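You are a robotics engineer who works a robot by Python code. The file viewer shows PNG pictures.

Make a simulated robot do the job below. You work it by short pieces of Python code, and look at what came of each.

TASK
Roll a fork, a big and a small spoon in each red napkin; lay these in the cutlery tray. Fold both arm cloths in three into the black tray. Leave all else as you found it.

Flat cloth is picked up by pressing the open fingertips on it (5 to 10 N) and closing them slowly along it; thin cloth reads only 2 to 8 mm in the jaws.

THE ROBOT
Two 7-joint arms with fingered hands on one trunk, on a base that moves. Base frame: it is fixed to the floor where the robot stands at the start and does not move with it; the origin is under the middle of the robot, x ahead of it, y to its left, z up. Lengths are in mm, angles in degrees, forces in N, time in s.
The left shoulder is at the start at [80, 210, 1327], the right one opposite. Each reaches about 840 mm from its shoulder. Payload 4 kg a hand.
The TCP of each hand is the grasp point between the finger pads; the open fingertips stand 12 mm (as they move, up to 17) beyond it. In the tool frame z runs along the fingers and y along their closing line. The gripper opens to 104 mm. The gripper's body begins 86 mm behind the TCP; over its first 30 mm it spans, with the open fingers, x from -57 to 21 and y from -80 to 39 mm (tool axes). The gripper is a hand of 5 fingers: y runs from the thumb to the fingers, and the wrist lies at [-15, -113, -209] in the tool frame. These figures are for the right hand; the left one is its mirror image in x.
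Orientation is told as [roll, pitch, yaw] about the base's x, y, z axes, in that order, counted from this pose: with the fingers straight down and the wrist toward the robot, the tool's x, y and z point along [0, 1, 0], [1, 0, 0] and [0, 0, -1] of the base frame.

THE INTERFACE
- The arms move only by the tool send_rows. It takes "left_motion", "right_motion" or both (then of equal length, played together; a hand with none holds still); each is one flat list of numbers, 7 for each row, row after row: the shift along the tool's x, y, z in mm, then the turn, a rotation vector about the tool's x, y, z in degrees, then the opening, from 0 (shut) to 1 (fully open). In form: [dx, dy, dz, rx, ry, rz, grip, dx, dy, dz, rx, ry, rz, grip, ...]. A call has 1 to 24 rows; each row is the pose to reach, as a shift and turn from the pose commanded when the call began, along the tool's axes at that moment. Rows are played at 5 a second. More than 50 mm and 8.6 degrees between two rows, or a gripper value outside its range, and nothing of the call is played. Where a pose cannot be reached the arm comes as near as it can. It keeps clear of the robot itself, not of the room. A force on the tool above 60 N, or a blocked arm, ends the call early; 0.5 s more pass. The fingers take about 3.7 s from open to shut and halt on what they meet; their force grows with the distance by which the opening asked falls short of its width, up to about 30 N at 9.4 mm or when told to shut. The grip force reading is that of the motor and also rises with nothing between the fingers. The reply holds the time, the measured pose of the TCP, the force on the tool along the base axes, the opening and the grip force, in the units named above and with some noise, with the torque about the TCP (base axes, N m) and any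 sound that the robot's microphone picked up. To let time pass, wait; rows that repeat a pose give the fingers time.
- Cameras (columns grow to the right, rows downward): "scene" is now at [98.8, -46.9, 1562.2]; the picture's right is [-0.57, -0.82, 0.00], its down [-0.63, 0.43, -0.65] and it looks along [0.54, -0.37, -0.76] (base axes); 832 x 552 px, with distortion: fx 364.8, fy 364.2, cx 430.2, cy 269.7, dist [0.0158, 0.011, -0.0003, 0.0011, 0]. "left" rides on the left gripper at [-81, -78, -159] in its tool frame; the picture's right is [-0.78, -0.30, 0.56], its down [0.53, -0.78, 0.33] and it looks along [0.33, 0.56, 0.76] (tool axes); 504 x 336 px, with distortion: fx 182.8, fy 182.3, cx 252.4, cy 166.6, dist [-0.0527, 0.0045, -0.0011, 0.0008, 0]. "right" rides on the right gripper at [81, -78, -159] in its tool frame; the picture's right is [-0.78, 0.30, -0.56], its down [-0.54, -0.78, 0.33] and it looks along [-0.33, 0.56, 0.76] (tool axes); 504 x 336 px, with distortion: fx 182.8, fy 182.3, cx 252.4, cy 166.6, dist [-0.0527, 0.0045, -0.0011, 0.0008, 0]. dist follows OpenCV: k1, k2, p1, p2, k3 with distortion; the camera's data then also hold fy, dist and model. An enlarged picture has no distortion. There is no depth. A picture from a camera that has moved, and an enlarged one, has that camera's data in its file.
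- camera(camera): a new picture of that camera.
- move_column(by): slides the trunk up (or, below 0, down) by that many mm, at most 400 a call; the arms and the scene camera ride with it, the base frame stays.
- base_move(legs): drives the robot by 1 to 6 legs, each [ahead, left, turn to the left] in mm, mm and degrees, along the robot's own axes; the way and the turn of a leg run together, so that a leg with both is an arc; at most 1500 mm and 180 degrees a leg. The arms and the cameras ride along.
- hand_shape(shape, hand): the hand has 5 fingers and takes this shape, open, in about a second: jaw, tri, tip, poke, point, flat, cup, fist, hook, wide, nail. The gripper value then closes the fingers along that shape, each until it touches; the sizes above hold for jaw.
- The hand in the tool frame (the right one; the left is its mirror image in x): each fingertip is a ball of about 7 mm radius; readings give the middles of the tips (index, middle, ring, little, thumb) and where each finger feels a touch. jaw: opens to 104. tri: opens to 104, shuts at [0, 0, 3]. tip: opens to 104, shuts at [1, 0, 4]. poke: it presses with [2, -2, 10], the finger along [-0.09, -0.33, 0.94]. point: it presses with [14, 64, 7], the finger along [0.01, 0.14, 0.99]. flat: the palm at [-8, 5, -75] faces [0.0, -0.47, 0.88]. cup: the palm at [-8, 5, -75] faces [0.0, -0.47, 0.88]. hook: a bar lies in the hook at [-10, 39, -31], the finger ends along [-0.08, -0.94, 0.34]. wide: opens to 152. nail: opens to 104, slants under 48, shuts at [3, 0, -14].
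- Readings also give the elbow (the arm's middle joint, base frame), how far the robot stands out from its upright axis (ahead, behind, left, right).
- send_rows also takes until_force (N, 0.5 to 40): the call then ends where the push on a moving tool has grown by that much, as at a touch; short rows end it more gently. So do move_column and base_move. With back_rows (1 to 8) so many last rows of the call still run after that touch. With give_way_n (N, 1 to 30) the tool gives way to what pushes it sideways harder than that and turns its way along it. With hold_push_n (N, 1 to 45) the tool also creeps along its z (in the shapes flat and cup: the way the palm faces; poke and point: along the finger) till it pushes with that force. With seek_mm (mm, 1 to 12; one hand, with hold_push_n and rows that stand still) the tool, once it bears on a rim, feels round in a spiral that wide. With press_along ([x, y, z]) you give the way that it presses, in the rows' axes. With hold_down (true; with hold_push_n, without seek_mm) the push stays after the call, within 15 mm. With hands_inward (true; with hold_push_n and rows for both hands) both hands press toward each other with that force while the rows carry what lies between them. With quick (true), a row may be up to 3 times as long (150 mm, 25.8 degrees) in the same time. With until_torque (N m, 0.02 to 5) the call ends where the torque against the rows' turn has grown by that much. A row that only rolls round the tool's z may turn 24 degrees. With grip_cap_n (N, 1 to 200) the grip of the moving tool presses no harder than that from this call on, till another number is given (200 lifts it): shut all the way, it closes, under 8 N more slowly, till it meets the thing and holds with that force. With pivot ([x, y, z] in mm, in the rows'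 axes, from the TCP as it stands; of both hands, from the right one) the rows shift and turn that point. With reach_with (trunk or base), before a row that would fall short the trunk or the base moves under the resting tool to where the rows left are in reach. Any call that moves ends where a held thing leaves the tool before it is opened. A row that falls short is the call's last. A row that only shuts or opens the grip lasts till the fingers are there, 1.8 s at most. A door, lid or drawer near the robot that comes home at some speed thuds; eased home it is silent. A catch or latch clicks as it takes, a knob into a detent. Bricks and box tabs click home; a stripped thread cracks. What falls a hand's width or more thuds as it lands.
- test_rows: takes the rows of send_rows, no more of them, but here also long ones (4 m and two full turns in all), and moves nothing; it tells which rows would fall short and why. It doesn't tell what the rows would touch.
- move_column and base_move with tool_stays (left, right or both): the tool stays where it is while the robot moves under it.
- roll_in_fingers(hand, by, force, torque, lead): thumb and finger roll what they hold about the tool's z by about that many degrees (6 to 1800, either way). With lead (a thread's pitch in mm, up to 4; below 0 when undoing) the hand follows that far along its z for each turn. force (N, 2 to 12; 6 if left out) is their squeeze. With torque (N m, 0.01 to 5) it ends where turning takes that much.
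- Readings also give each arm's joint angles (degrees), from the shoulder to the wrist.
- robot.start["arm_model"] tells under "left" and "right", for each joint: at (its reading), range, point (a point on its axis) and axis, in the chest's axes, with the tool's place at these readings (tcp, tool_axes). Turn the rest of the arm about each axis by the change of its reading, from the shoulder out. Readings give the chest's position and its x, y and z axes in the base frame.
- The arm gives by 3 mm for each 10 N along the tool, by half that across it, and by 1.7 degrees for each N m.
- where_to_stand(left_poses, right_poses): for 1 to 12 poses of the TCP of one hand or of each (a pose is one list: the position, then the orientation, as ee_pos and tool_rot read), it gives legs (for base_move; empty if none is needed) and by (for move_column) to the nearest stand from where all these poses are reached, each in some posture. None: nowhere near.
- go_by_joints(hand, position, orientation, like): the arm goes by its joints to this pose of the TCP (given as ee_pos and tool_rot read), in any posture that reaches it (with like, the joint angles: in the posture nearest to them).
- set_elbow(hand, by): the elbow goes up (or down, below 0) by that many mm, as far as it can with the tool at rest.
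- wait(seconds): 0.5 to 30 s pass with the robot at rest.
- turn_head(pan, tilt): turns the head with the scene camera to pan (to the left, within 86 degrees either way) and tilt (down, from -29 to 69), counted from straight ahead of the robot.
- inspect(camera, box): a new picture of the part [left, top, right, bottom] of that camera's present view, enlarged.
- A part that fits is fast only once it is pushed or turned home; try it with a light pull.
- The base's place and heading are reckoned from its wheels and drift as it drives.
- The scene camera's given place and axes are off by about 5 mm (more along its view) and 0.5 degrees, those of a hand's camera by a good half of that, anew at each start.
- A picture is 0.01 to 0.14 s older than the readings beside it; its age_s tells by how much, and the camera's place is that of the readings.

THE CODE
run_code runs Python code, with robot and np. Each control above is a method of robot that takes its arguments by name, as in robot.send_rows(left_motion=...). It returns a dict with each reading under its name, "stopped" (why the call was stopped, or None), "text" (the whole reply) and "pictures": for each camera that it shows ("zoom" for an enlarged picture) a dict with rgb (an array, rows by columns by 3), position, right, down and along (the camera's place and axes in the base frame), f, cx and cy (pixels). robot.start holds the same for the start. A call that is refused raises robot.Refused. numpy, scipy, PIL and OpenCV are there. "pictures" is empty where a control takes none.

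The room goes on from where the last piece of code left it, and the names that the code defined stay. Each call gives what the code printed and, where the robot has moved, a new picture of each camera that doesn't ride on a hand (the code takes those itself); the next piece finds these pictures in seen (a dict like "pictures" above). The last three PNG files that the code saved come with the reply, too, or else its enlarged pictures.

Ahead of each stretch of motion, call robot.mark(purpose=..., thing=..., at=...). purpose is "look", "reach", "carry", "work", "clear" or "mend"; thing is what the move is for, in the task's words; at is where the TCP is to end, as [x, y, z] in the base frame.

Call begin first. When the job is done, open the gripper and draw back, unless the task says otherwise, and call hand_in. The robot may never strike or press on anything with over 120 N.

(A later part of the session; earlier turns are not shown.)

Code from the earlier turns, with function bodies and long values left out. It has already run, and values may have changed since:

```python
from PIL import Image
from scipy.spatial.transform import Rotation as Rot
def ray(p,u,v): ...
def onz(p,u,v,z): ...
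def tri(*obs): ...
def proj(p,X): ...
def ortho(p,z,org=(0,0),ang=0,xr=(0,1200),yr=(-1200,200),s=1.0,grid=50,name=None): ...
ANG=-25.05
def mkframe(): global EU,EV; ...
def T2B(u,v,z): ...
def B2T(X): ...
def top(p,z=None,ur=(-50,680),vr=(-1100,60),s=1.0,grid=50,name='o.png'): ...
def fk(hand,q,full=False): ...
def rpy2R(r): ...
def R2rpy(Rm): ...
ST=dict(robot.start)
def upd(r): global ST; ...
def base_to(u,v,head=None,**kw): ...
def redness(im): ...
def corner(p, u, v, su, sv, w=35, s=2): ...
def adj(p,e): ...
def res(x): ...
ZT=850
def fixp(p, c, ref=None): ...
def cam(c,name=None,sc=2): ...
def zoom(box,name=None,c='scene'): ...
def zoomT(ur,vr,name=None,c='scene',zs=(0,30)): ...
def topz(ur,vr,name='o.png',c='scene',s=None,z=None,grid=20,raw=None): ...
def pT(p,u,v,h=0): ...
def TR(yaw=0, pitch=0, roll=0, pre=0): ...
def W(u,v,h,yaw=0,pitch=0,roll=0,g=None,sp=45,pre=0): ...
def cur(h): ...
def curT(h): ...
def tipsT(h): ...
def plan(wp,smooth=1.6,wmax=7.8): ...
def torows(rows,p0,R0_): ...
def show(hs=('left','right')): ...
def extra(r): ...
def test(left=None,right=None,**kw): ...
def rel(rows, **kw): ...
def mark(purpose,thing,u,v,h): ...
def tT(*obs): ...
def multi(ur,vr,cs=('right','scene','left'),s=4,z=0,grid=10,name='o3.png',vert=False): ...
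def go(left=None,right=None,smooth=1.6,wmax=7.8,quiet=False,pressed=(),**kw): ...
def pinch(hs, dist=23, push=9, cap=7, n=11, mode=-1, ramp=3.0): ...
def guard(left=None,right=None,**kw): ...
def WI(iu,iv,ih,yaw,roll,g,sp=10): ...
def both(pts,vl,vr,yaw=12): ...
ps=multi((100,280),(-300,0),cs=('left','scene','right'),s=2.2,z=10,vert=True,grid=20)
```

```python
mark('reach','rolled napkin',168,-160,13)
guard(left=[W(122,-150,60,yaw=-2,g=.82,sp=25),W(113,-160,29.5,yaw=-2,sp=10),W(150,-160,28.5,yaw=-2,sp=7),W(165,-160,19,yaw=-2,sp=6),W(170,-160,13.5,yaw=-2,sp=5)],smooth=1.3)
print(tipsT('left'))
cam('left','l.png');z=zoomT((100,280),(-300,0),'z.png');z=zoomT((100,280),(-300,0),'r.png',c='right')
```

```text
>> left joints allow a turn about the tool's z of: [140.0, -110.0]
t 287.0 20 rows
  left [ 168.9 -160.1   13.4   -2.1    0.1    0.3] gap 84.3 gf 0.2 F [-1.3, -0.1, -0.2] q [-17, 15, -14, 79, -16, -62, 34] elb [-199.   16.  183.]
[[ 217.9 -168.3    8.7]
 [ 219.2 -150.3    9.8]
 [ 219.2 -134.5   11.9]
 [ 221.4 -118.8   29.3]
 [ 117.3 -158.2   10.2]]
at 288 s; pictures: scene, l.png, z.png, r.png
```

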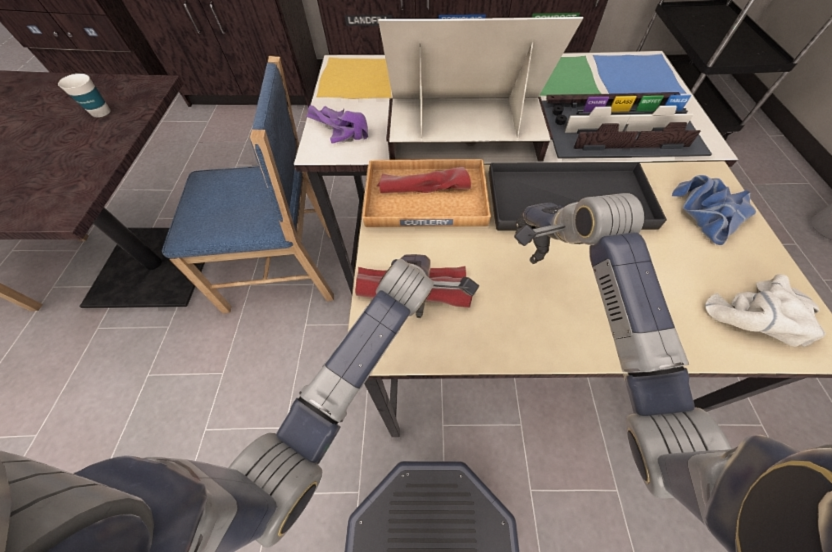

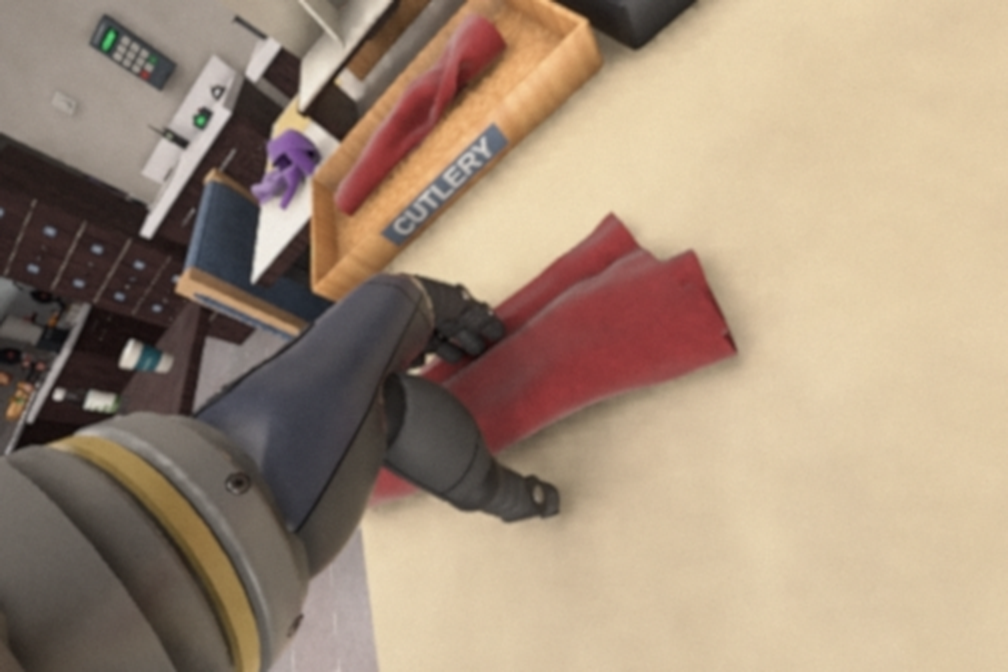

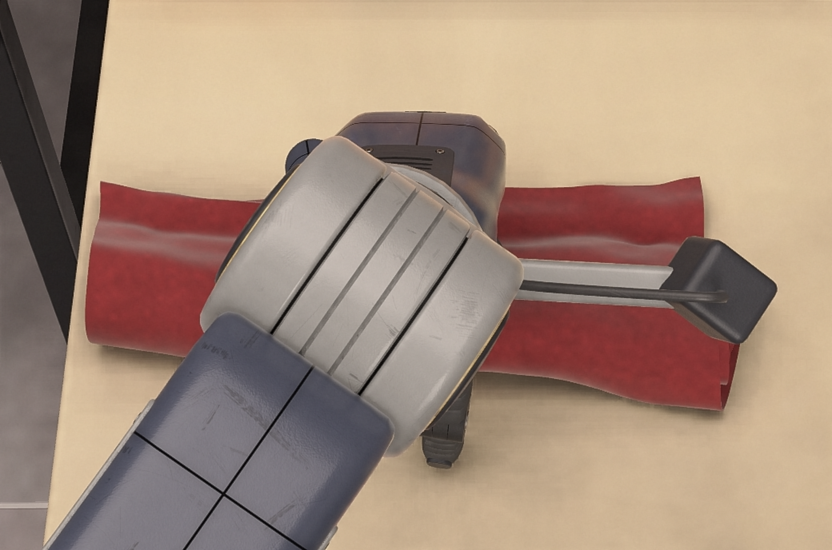

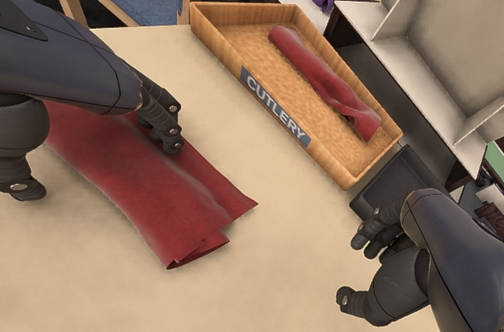

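```python
r=rel({'left':[(d,0,0,g) for d,g in ((1,.72),(3,.62),(5,.52),(7,.42),(8,.32),(8,0))]},grip_cap_n=12)
print(ST['left_fingertips'])
mark('carry','rolled napkin to the cutlery tray',425,-181,25)
go(left=[W(177,-160,30,yaw=-2,sp=7,g=0),W(190,-162,64,yaw=-1,sp=12,pitch=3)])
print(ST['left_fingertips'])
cam('left','l.png');z=zoomT((100,280),(-300,0),'z.png',zs=(0,90));z=zoomT((100,280),(-300,0),'r.png',c='right',zs=(0,90))
```

```text
>> left joints allow a turn about the tool's z of: [130.0, -100.0]
t 292.6
  left [ 176.8 -160.    13.    -2.1    0.1    0.3] gap 22.9 gf 11.6 F [-1.9, 0.2, -1.0] q [-16, 16, -14, 78, -16, -62, 33] elb [-193.   15.  184.]
[[-6.6, 12.2, 2.0], [10.5, 15.8, 2.8], [26.3, 15.8, 0.2], [41.6, 16.8, -12.1], [-1.5, -7.9, -0.2]]
  >> left_touch: [-, -, -, -, [0.4, -1.3, 1.0]] | left joints allow a turn about the tool's z of: [130.0, -100.0]
t 294.8 8 rows
  left [ 190.7 -161.1   64.5   -0.6    3.1   -0.2] gap 5.6 gf 12.0 F [-1.3, -0.2, -3.7] q [-16, 23, -13, 81, -12, -73, 30] elb [-161.    4.  194.]
[[-5.7, 8.1, 3.6], [11.4, 6.5, 3.4], [27.7, 5.7, 1.0], [43.1, 4.7, -11.9], [-1.8, -8.2, 1.4]]
at 295 s; pictures: scene, l.png, z.png, r.png
```

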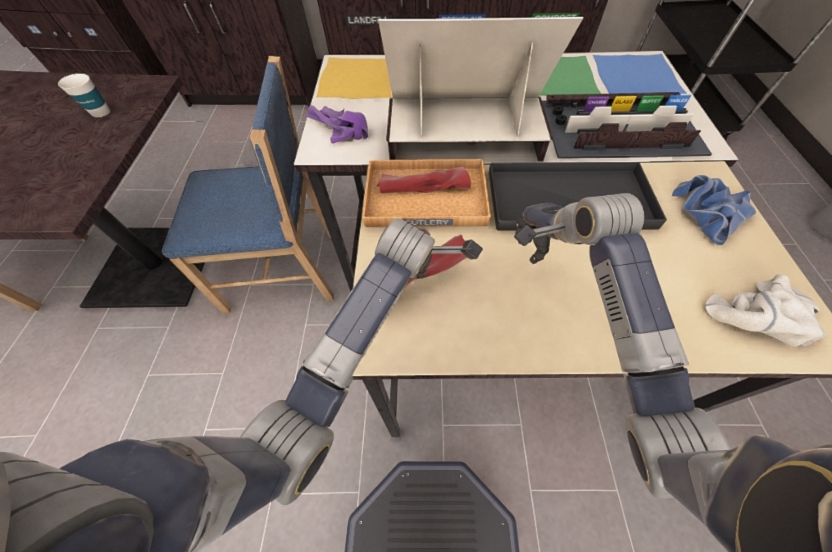

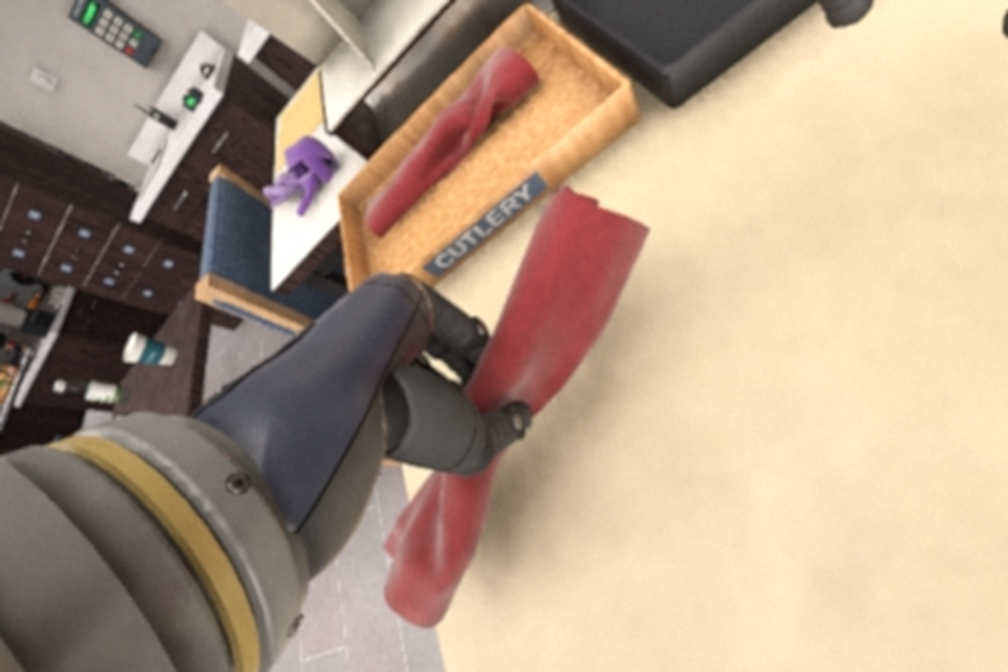

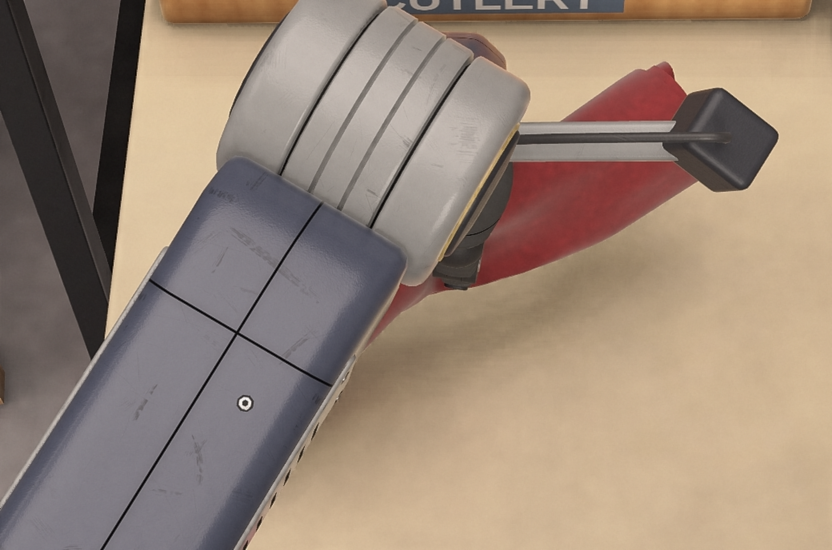

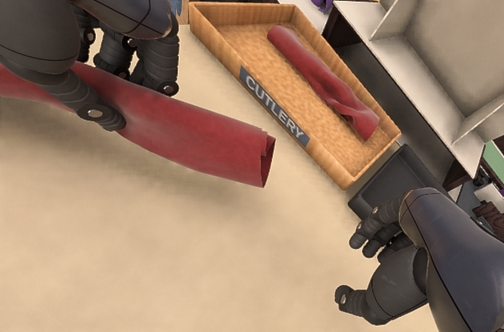

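```python
pL=cam('left');pR=cam('right','r.png');pS=cam('scene')
zL=zoom([150,70,360,336],'l.png',c='left')
zS=zoomT((60,320),(-300,0),'z.png',zs=(0,110))
```

```text
at 295 s; pictures: r.png, l.png, z.png
```

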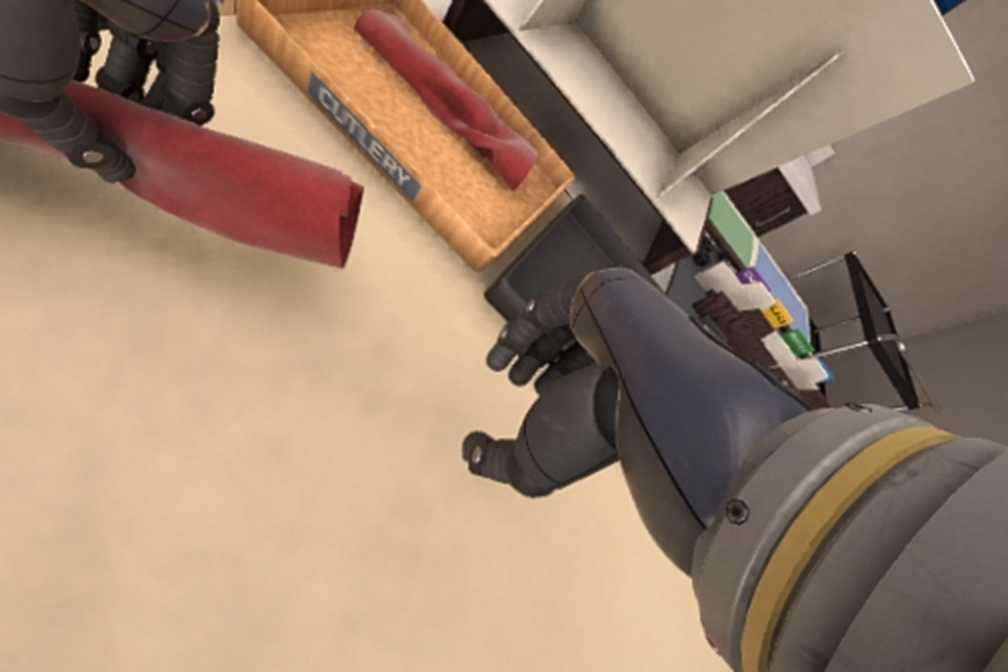

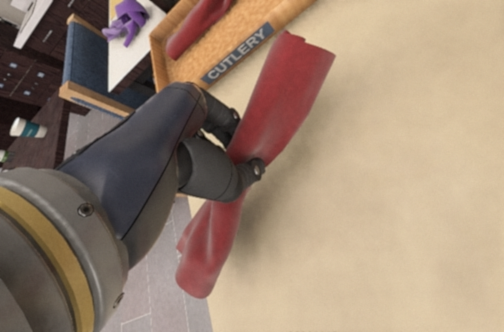

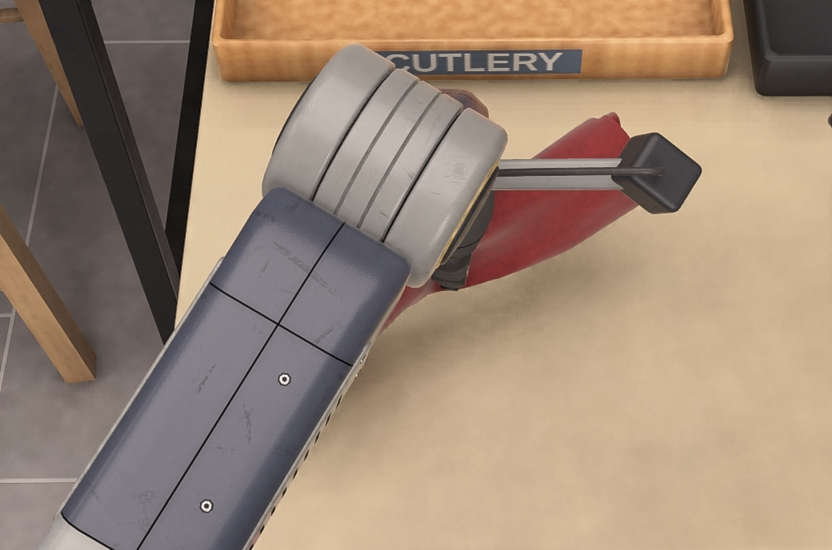

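```python
print('near corner',tT((zL,335,55),(pR,343/2,268/2)))
print('far corner',tT((zL,285,30),(pR,362/2,186/2),(zS,615,114)))
o,d=ray(zL,195,290);tcp=cur('left')[0]
for L_ in (130,140,150):
    ts=np.linspace(100,400,3000);X=o+ts[:,None]*d;k=np.linalg.norm(X-tcp,axis=1)-L_
    i=np.nonzero(np.diff(np.sign(k)))[0];print(L_,[B2T(X[j])-[0,0,ZT] for j in i])
```

```text
near corner (array([ 229.1, -269.3,   65.4]), [0.5, 0.5])
far corner (array([ 253.9, -248. ,  100.3]), [0.8, 1.4, 0.6])
130 [array([111.3, -58.4,  58.1])]
140 [array([111. , -47.3,  47.7])]
150 [array([110.6, -37.1,  38.1])]
at 295 s; pictures: none, as the robot has not moved
```

```python
Rt=Rot.from_euler('z',ANG,degrees=True).as_matrix()
Rh=Rt@(Rot.from_euler('x',8,degrees=True)*Rot.from_euler('z',-28.7,degrees=True)).as_matrix()@Rt.T@cur('left')[1]
def WR(u,v,h,pre=0,sp=20,g=None,Rb=None):
    Rb=Rh if Rb is None else Rb
    return dict(p=T2B(u,v,ZT+h),R=Rt@Rot.from_euler('y',pre,degrees=True).as_matrix()@Rt.T@Rb,g=g,sp=sp)
guard(left=[WR(215,-72,98,pre=6,sp=16)],wmax=5)
r=base_to(-225,-295,head=ST['robot x, y, heading'][2]);extra(r)
show()
cam('left','l.png');cam('right','r.png')
ps=multi((250,430),(-340,-10),cs=('left','scene'),s=2.4,z=95,vert=True,grid=20)
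```

```text
>> left_touch: [-, -, -, -, [0.3, -1.6, 0.5]] | left joints allow a turn about the tool's z of: [90.0, -130.0]
t 297.2 8 rows
  left [214.7 -71.8  97.6 -29.4  12.2   4.1] gap 5.3 gf 11.8 F [-0.9, -1.2, -2.1] q [-1, 32, -11, 78, 10, -84, -17] elb [-116.   27.  212.]
base [-226.1 -297.6    0. ] -25.8 None
  >> left_touch: [-, -, -, -, [0.2, -1.2, -0.2]]
  left [ 328.3 -186.4   97.4  -29.4   12.2    4.1] gap 5.3 gf 12.0 F [-1.4, -0.8, -1.9] q [-1, 32, -11, 78, 10, -84, -17] elb [ -2. -86. 212.]
  right [ 328.3 -495.3  104.9   14.     0.1    0.2] gap 35.0 gf 0.0 F [0.0, 0.3, 0.7] q [35, 27, -42, 88, 22, -71, -5] elb [ -56. -588.  204.]
cams [array([ 241.4, -246.5,  267.5]), array([-112.8, -290.8,  696.2])]
at 303 s; pictures: scene, l.png, r.png, o3.png
```

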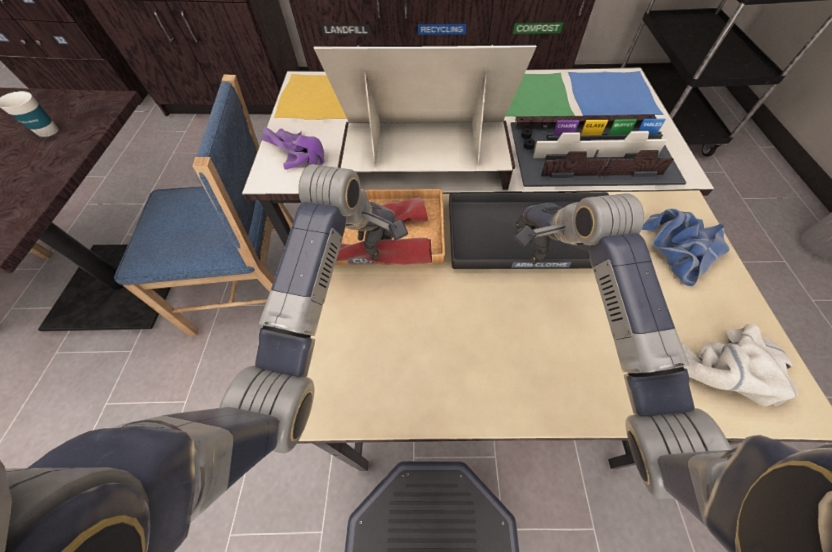

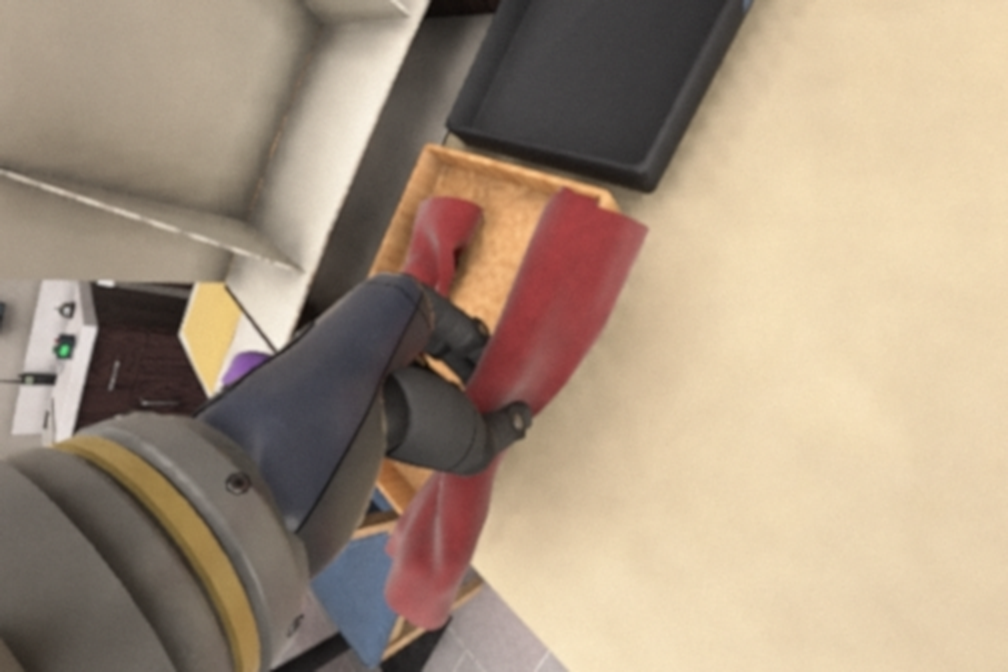

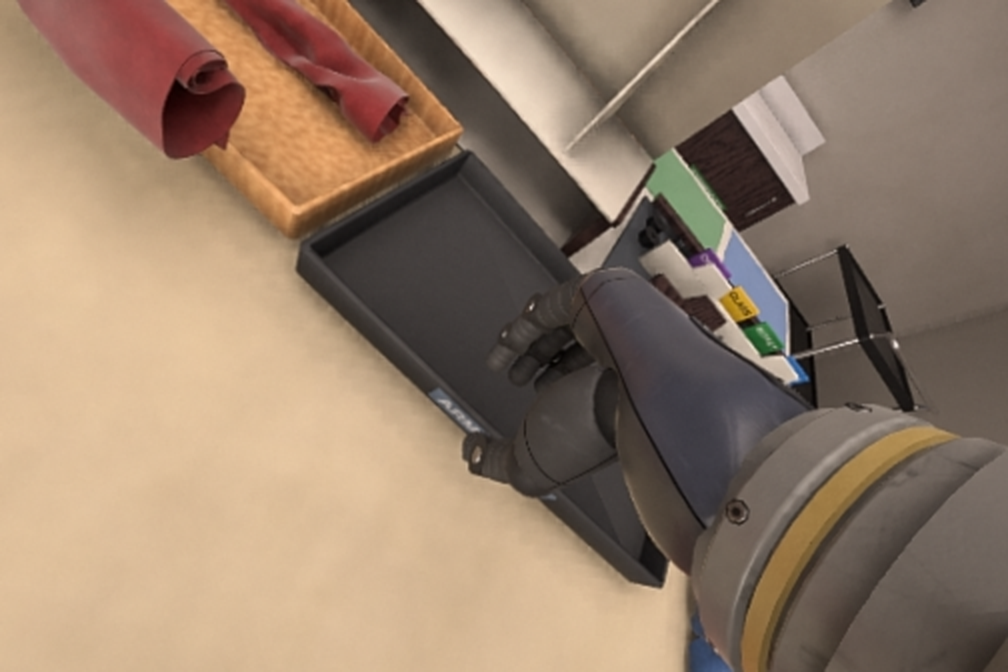

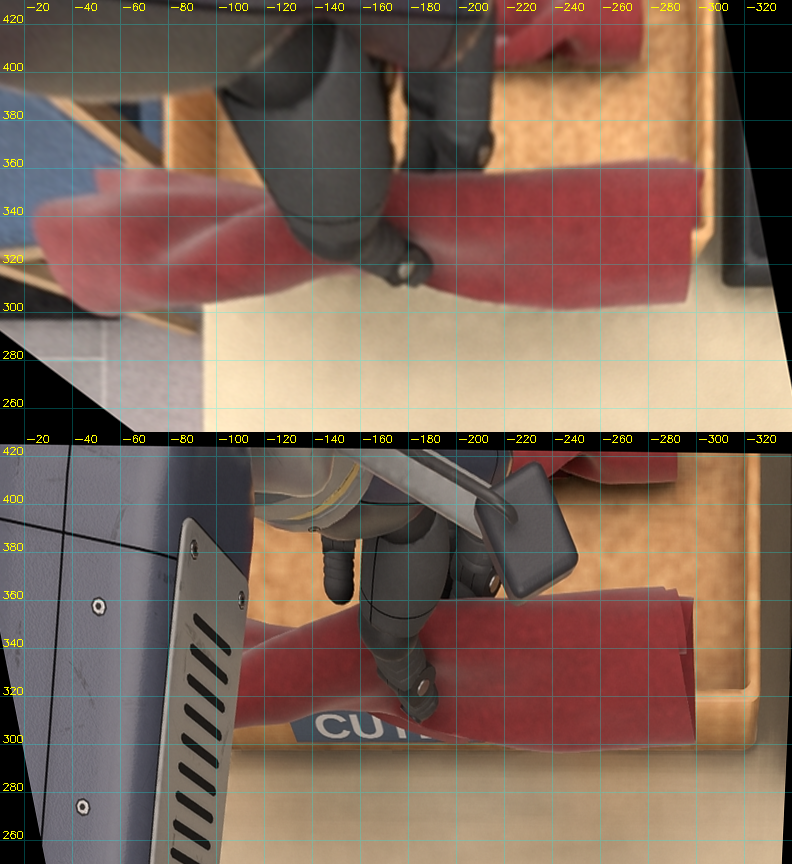

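```python
mark('carry','rolled napkin into the cutlery tray',438,-187,24)
guard(left=[WR(372,-187,82,pre=14,sp=14),WR(402,-187,66,pre=16,sp=11),WR(408,-187,40,pre=14,sp=10),WR(424,-187,28,pre=8,sp=8),WR(438,-187,24,pre=2,sp=7)])
print(ST['left_fingertips'])
p=cam('left','l.png');cam('right','r.png')
z=zoomT((360,580),(-340,-10),'z.png',zs=(0,60))
```

```text
>> left_touch: [-, -, -, -, [0.3, -2.5, -0.2]] | left joints allow a turn about the tool's z of: [30.0, -70.0]
t 306.7 16 rows
  left [ 437.8 -186.6   23.8  -28.9    8.8    5.7] gap 5.0 gf 12.2 F [-3.2, 0.1, -1.6] q [-4, 48, -9, 36, 12, -56, -23] elb [ 66. -98. 263.]
[[-5.3, 7.3, 2.7], [11.4, 6.5, 3.4], [27.8, 4.7, 1.0], [43.1, 4.7, -11.9], [-1.8, -8.2, 1.4]]
at 307 s; pictures: scene, l.png, r.png, z.png
```

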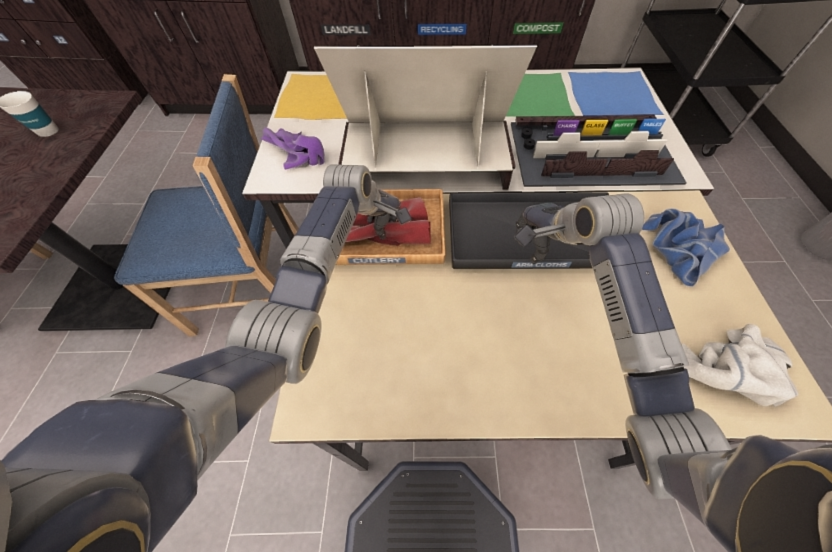

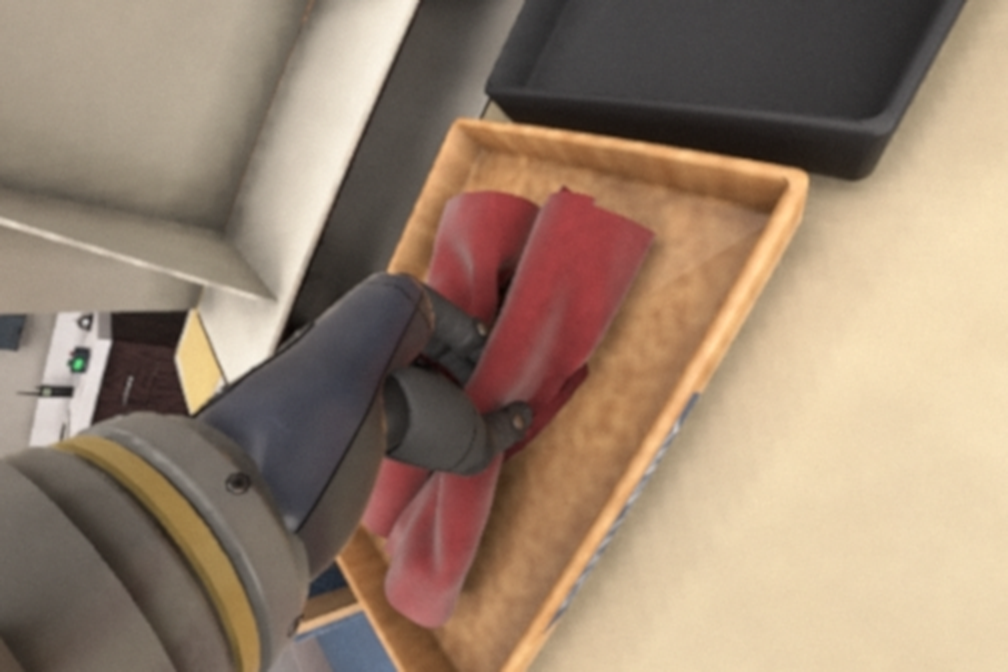

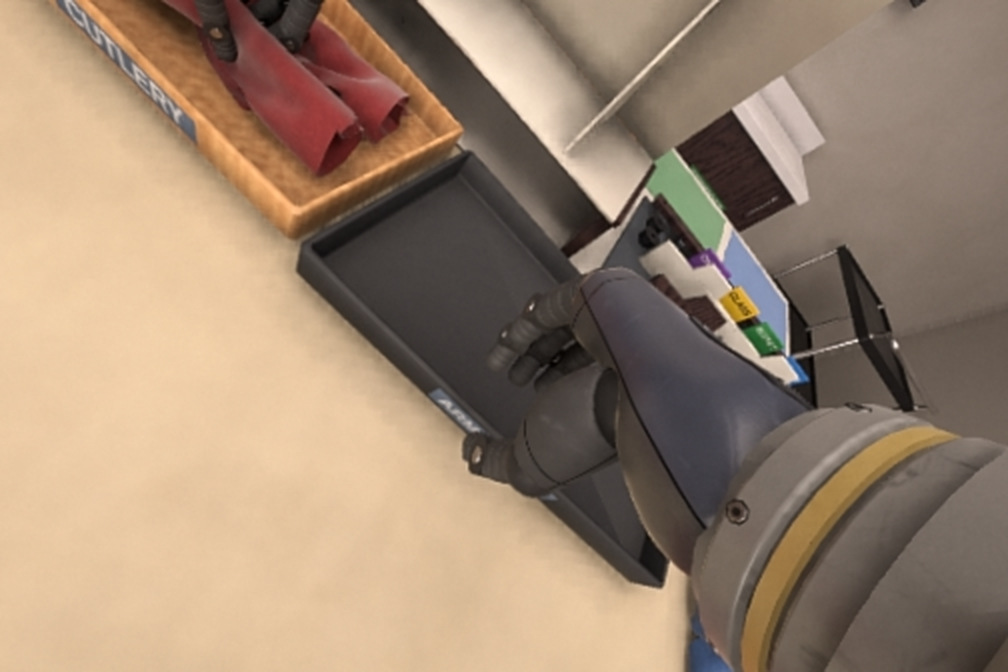

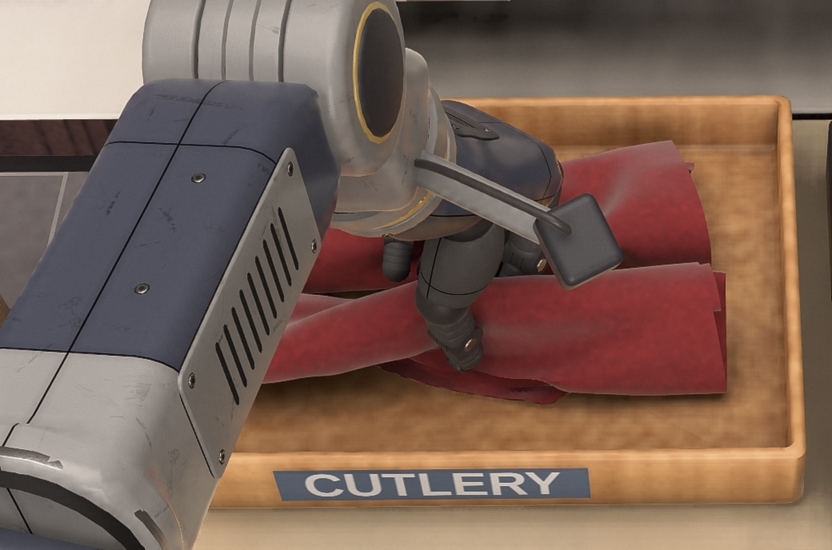

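```python
mark('clear','rolled napkin',280,-150,130)
r=rel({'left':[(0,0,-2,0),(-1,0,-2,.2),(-2,0,0,.4)]})
guard(left=[WR(434,-186,70,pre=2,sp=12,g=.42),W(380,-150,120,yaw=-20,sp=28),W(280,-80,135,yaw=-12,g=.38,sp=35)])
z=zoomT((360,580),(-340,-10),'z.png',zs=(0,60))
zoomT((360,580),(-340,-10),'r.png',c='right',zs=(0,60));zoomT((360,580),(-340,-10),'l.png',c='left',zs=(0,60));
```

```text
>> left joints allow a turn about the tool's z of: [30.0, -70.0]
t 307.8
  left [ 435.8 -186.3   23.6  -28.9    8.8    5.7] gap 39.1 gf 0.1 F [-1.8, -0.8, -1.2] q [-4, 48, -9, 37, 12, -56, -23] elb [ 65. -98. 261.]
  >> left joints allow a turn about the tool's z of: [180.0, -200.0]
t 310.9 12 rows
  left [279.2 -80.7 135.  -12.   -0.2   0. ] gap 40.3 gf 0.0 F [-2.0, -1.3, -0.9] q [10, 16, -2, 103, 12, -83, -17] elb [-84. -75. 183.]
at 311 s; pictures: scene, z.png, r.png, l.png
```

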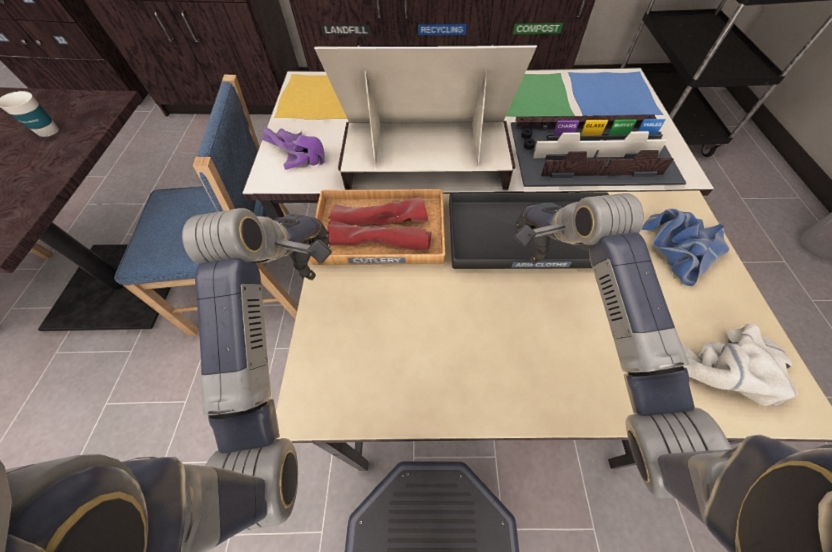

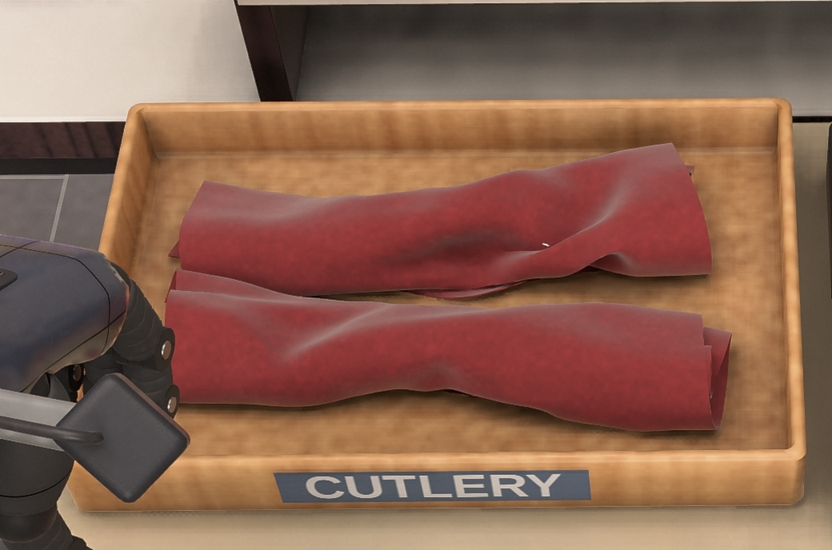

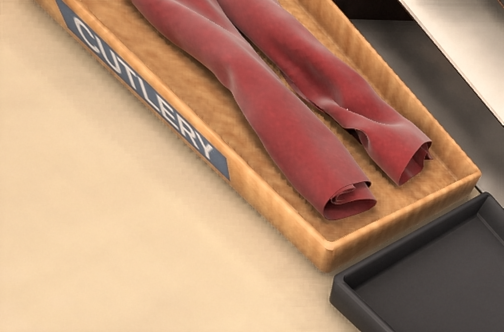

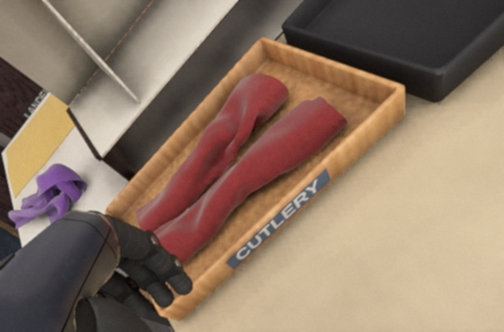

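```python
show()
p=cam('scene','s.png')
```

```text
  left [279.2 -80.7 135.  -12.   -0.2   0. ] gap 40.3 gf 0.0 F [-2.0, -1.3, -0.9] q [10, 16, -2, 103, 12, -83, -17] elb [-84. -75. 183.]
  right [ 328.3 -494.6  105.    14.     0.1    0.2] gap 35.0 gf 0.1 F [-0.8, -0.1, 0.4] q [35, 28, -42, 88, 22, -71, -5] elb [ -55. -588.  205.]
at 311 s; pictures: s.png
```

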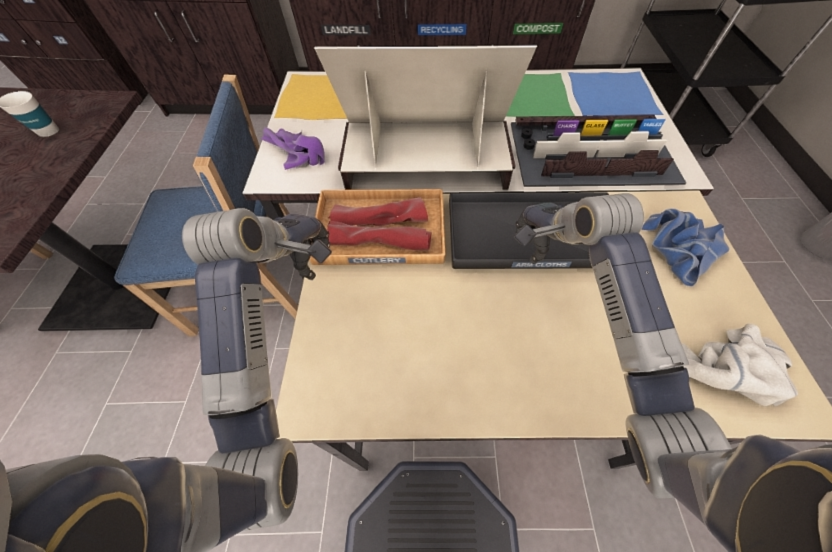

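```python
pw=zoomT((20,230),(-1010,-730),'w.png',zs=(0,70))
pb=zoomT((270,540),(-1030,-790),'b.png',zs=(0,60))
print(pw['rgb'].shape,pb['rgb'].shape)
```

```text
(550, 832, 3) (550, 832, 3)
at 311 s; pictures: w.png, b.png
```

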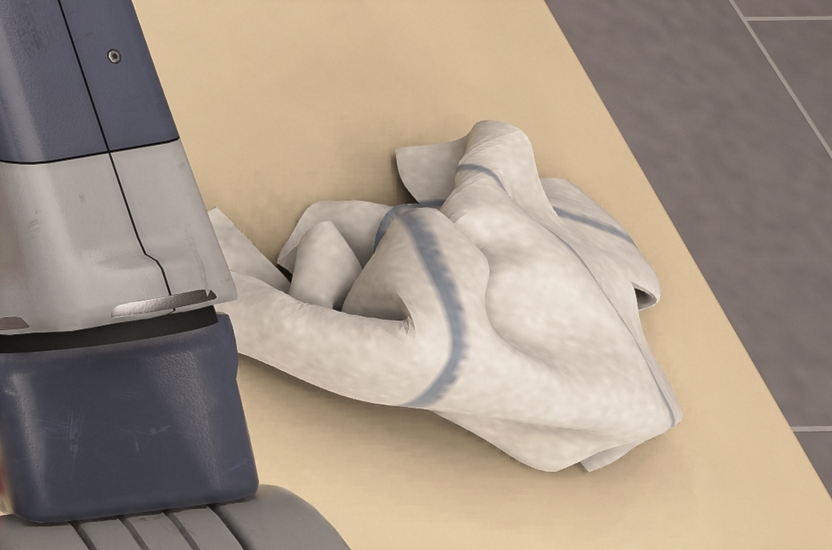

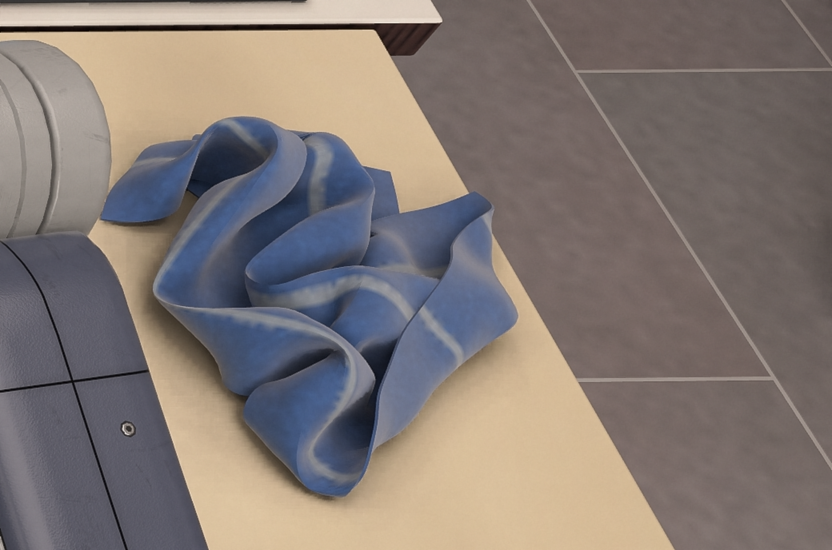

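```python
mark('reach','white arm cloth',205,-463,135)
base_to(-300,-680,head=ANG)
show()
pw2=zoomT((20,230),(-1010,-730),'w.png',zs=(0,70))
pwr=zoomT((20,230),(-1010,-730),'wr.png',c='right',zs=(0,70))
pbr=zoomT((270,540),(-1030,-790),'br.png',c='right',zs=(0,60))
```

```text
base [-298.5 -675.9    0. ] -25.2 None
  left [ 204.8 -455.7  134.6  -11.4   -0.2   -0.1] gap 40.3 gf 0.1 F [-2.1, -0.6, -0.3] q [10, 16, -2, 103, 12, -83, -17] elb [-158. -456.  183.]
  right [ 257.8 -869.4  105.2   14.6    0.1    0.1] gap 35.0 gf 0.1 F [-1.1, 0.3, 1.0] q [35, 28, -42, 88, 22, -71, -5] elb [-125. -969.  205.]
at 314 s; pictures: scene, w.png, wr.png, br.png
```

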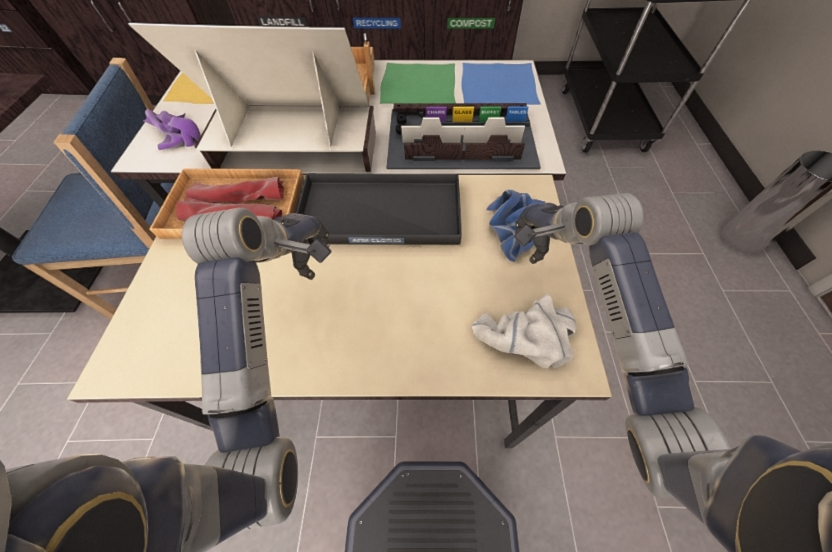

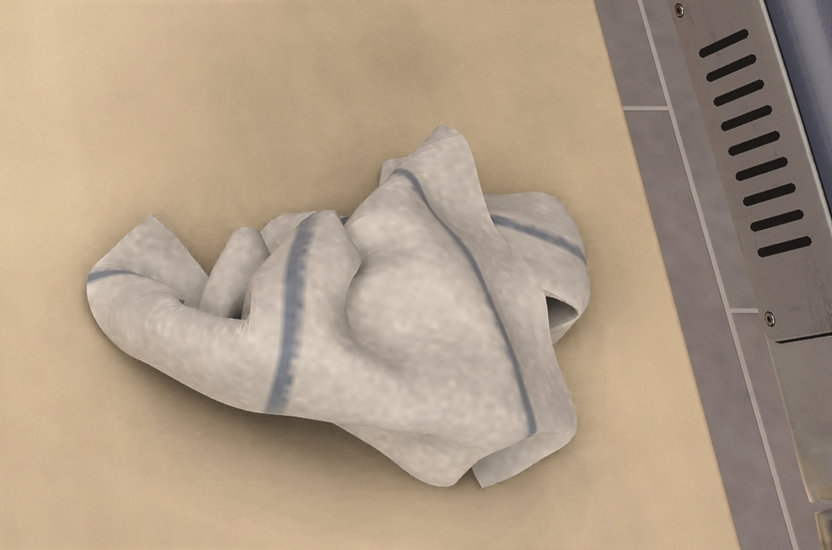

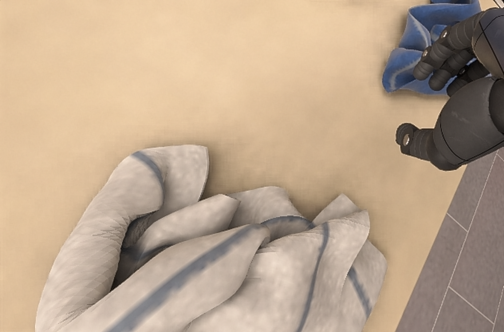

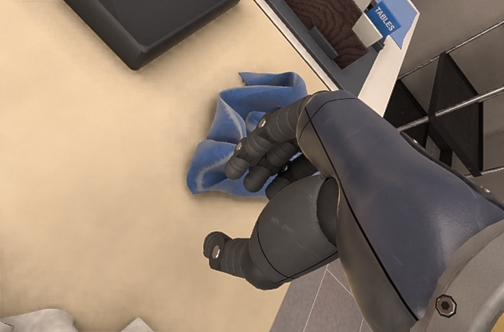

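```python
pa=zoomT((90,190),(-850,-730),'a.png',zs=(0,50))
par=zoomT((90,190),(-850,-730),'ar.png',c='right',zs=(0,50))
print('A',tT((pw2,153,215),(pwr,207,147),(pw,215,208)))
ptr=zoomT((330,580),(-770,-330),'tray.png',zs=(0,40))
```

```text
A (array([ 156.7, -786.3,   17.8]), [0.3, 0.9, 0.6])
at 314 s; pictures: a.png, ar.png, tray.png
```

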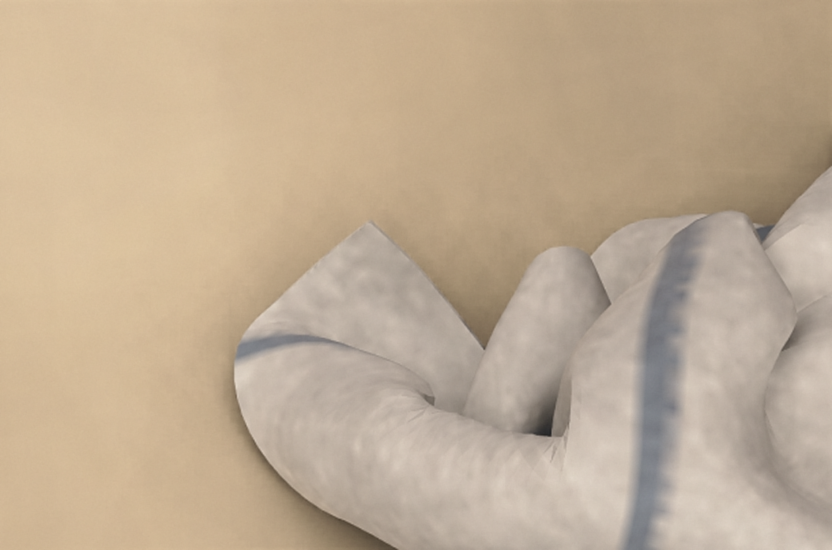

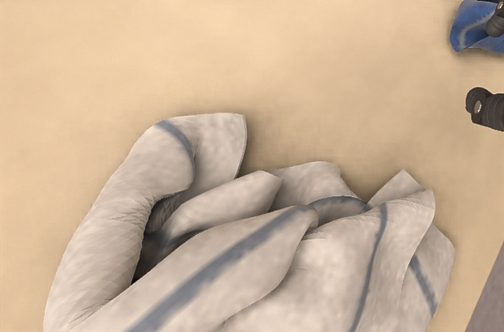

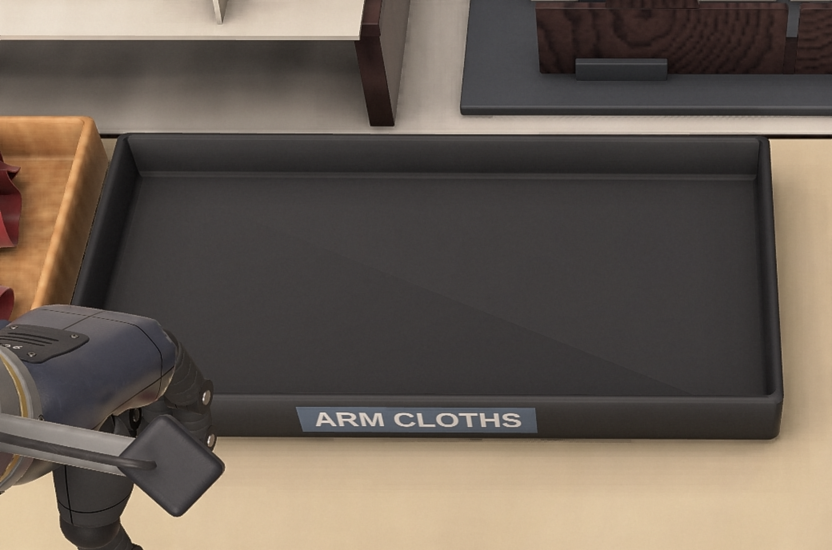

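```python
for n,(x,y,h) in dict(FLo=(120,133,36),FRo=(769,135,36),NRo=(784,399,36),NRb=(779,438,0),FLi=(133,141,36),FRi=(756,142,36),NRi=(766,393,36),FLfl=(140,177,5),FRfl=(754,179,5)).items():
    print(n,pT(ptr,x,y,h))
print('A',tT((pa,371,222),(par,244,115)))
print('stripe end',tT((pa,237,352),(par,160,124)))
print('B',tT((pwr,344,194),(pw,397,150)))
print('C',tT((pw2,482,487),(pw,588,470)))
print('top',tT((pw2,444,127),(pw,485,121),(pwr,366,211)))
ps=multi((80,180),(-840,-730),cs=('scene','right','left'),s=4,z=18,grid=10)
```

```text
FLo [ 552.3 -349.4  886. ]
FRo [ 551.2 -745.8  886. ]
NRo [ 344.9 -744.7  886. ]
NRb [ 346.1 -744.7  850. ]
FLi [ 545.3 -358.6  886. ]
FRi [ 545.  -737.6  886. ]
NRi [ 349.1 -735.2  886. ]
FLfl [ 547.1 -354.2  855. ]
FRfl [ 545.9 -738.3  855. ]
A (array([ 157.1, -786.1,   16.9]), [0.8, 0.8])
stripe end (array([ 131.4, -758.3,    7.8]), [0.2, 0.2])
B (array([ 191.1, -896.4,    0.3]), [0.1, 0.1])
C (array([  44.8, -910.5,    0.3]), [0.5, 0.5])
top (array([ 187.7, -909.4,   38. ]), [1.0, 0.2, 1.0])
cams [array([-186.4, -668.7,  696.2]), array([ 160. , -811.6,  269.1]), array([ 108.5, -521.7,  297.5])]
at 314 s; pictures: o3.png
```

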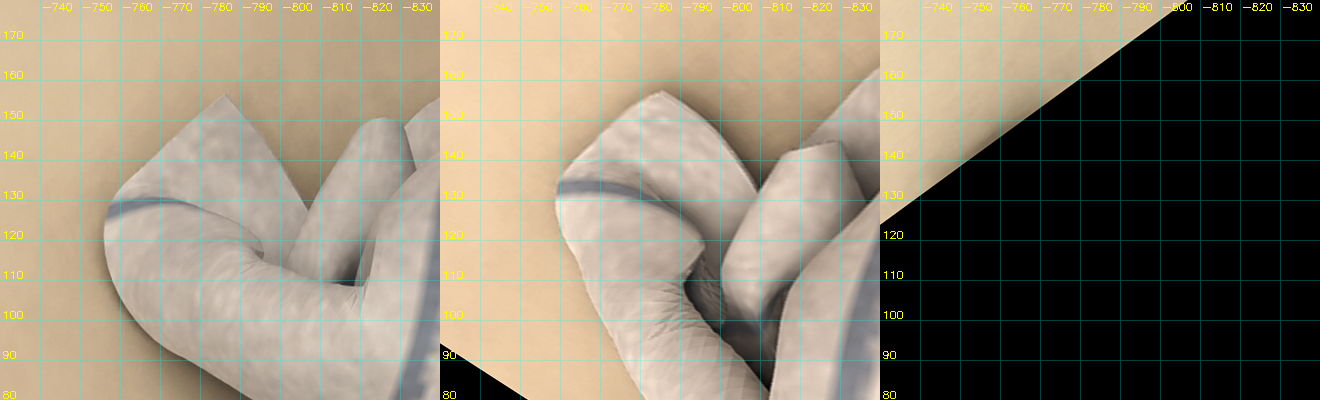

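```python
mark('reach','white arm cloth',156,-788,55)
Lw=[W(190,-620,125,yaw=-8,g=0.37),W(158,-780,85,yaw=0,pitch=0.8,g=0.37),W(156,-788,55,yaw=0,pitch=0.8,g=0.37,sp=25)]
Rw=[W(262,-990,120,yaw=5,g=0.37),W(262,-1020,125,yaw=0,g=0.37),None]
guard(left=Lw,right=Rw)
print(tipsT('left'))
pl_=zoomT((90,210),(-850,-730),'a.png',c='left',zs=(0,60))
pr_=zoomT((90,210),(-850,-730),'ar.png',c='right',zs=(0,60))
```

```text
>> left joints allow a turn about the tool's z of: [150.0, -80.0] | right joints allow a turn about the tool's z of: [150.0, -110.0]
t 316.8 11 rows
  left [ 155.7 -789.    54.9   -0.1    0.9    0.2] gap 38.8 gf 0.2 F [-0.9, -1.6, 0.9] q [-34, 27, -22, 74, -20, -78, 57] elb [-117. -527.  201.]
  right [  261.5 -1021.2   124.6    -0.2     0.1     0.2] gap 36.6 gf 0.1 F [0.2, 1.1, 0.8] q [45, 32, -33, 84, 24, -74, -9] elb [-127. -996.  214.]
[[ 181.4 -795.2   50. ]
 [ 181.6 -778.    50.3]
 [ 182.8 -761.2   54.1]
 [ 185.3 -745.4   66.2]
 [ 129.  -789.4   52.1]]
at 317 s; pictures: scene, a.png, ar.png
```

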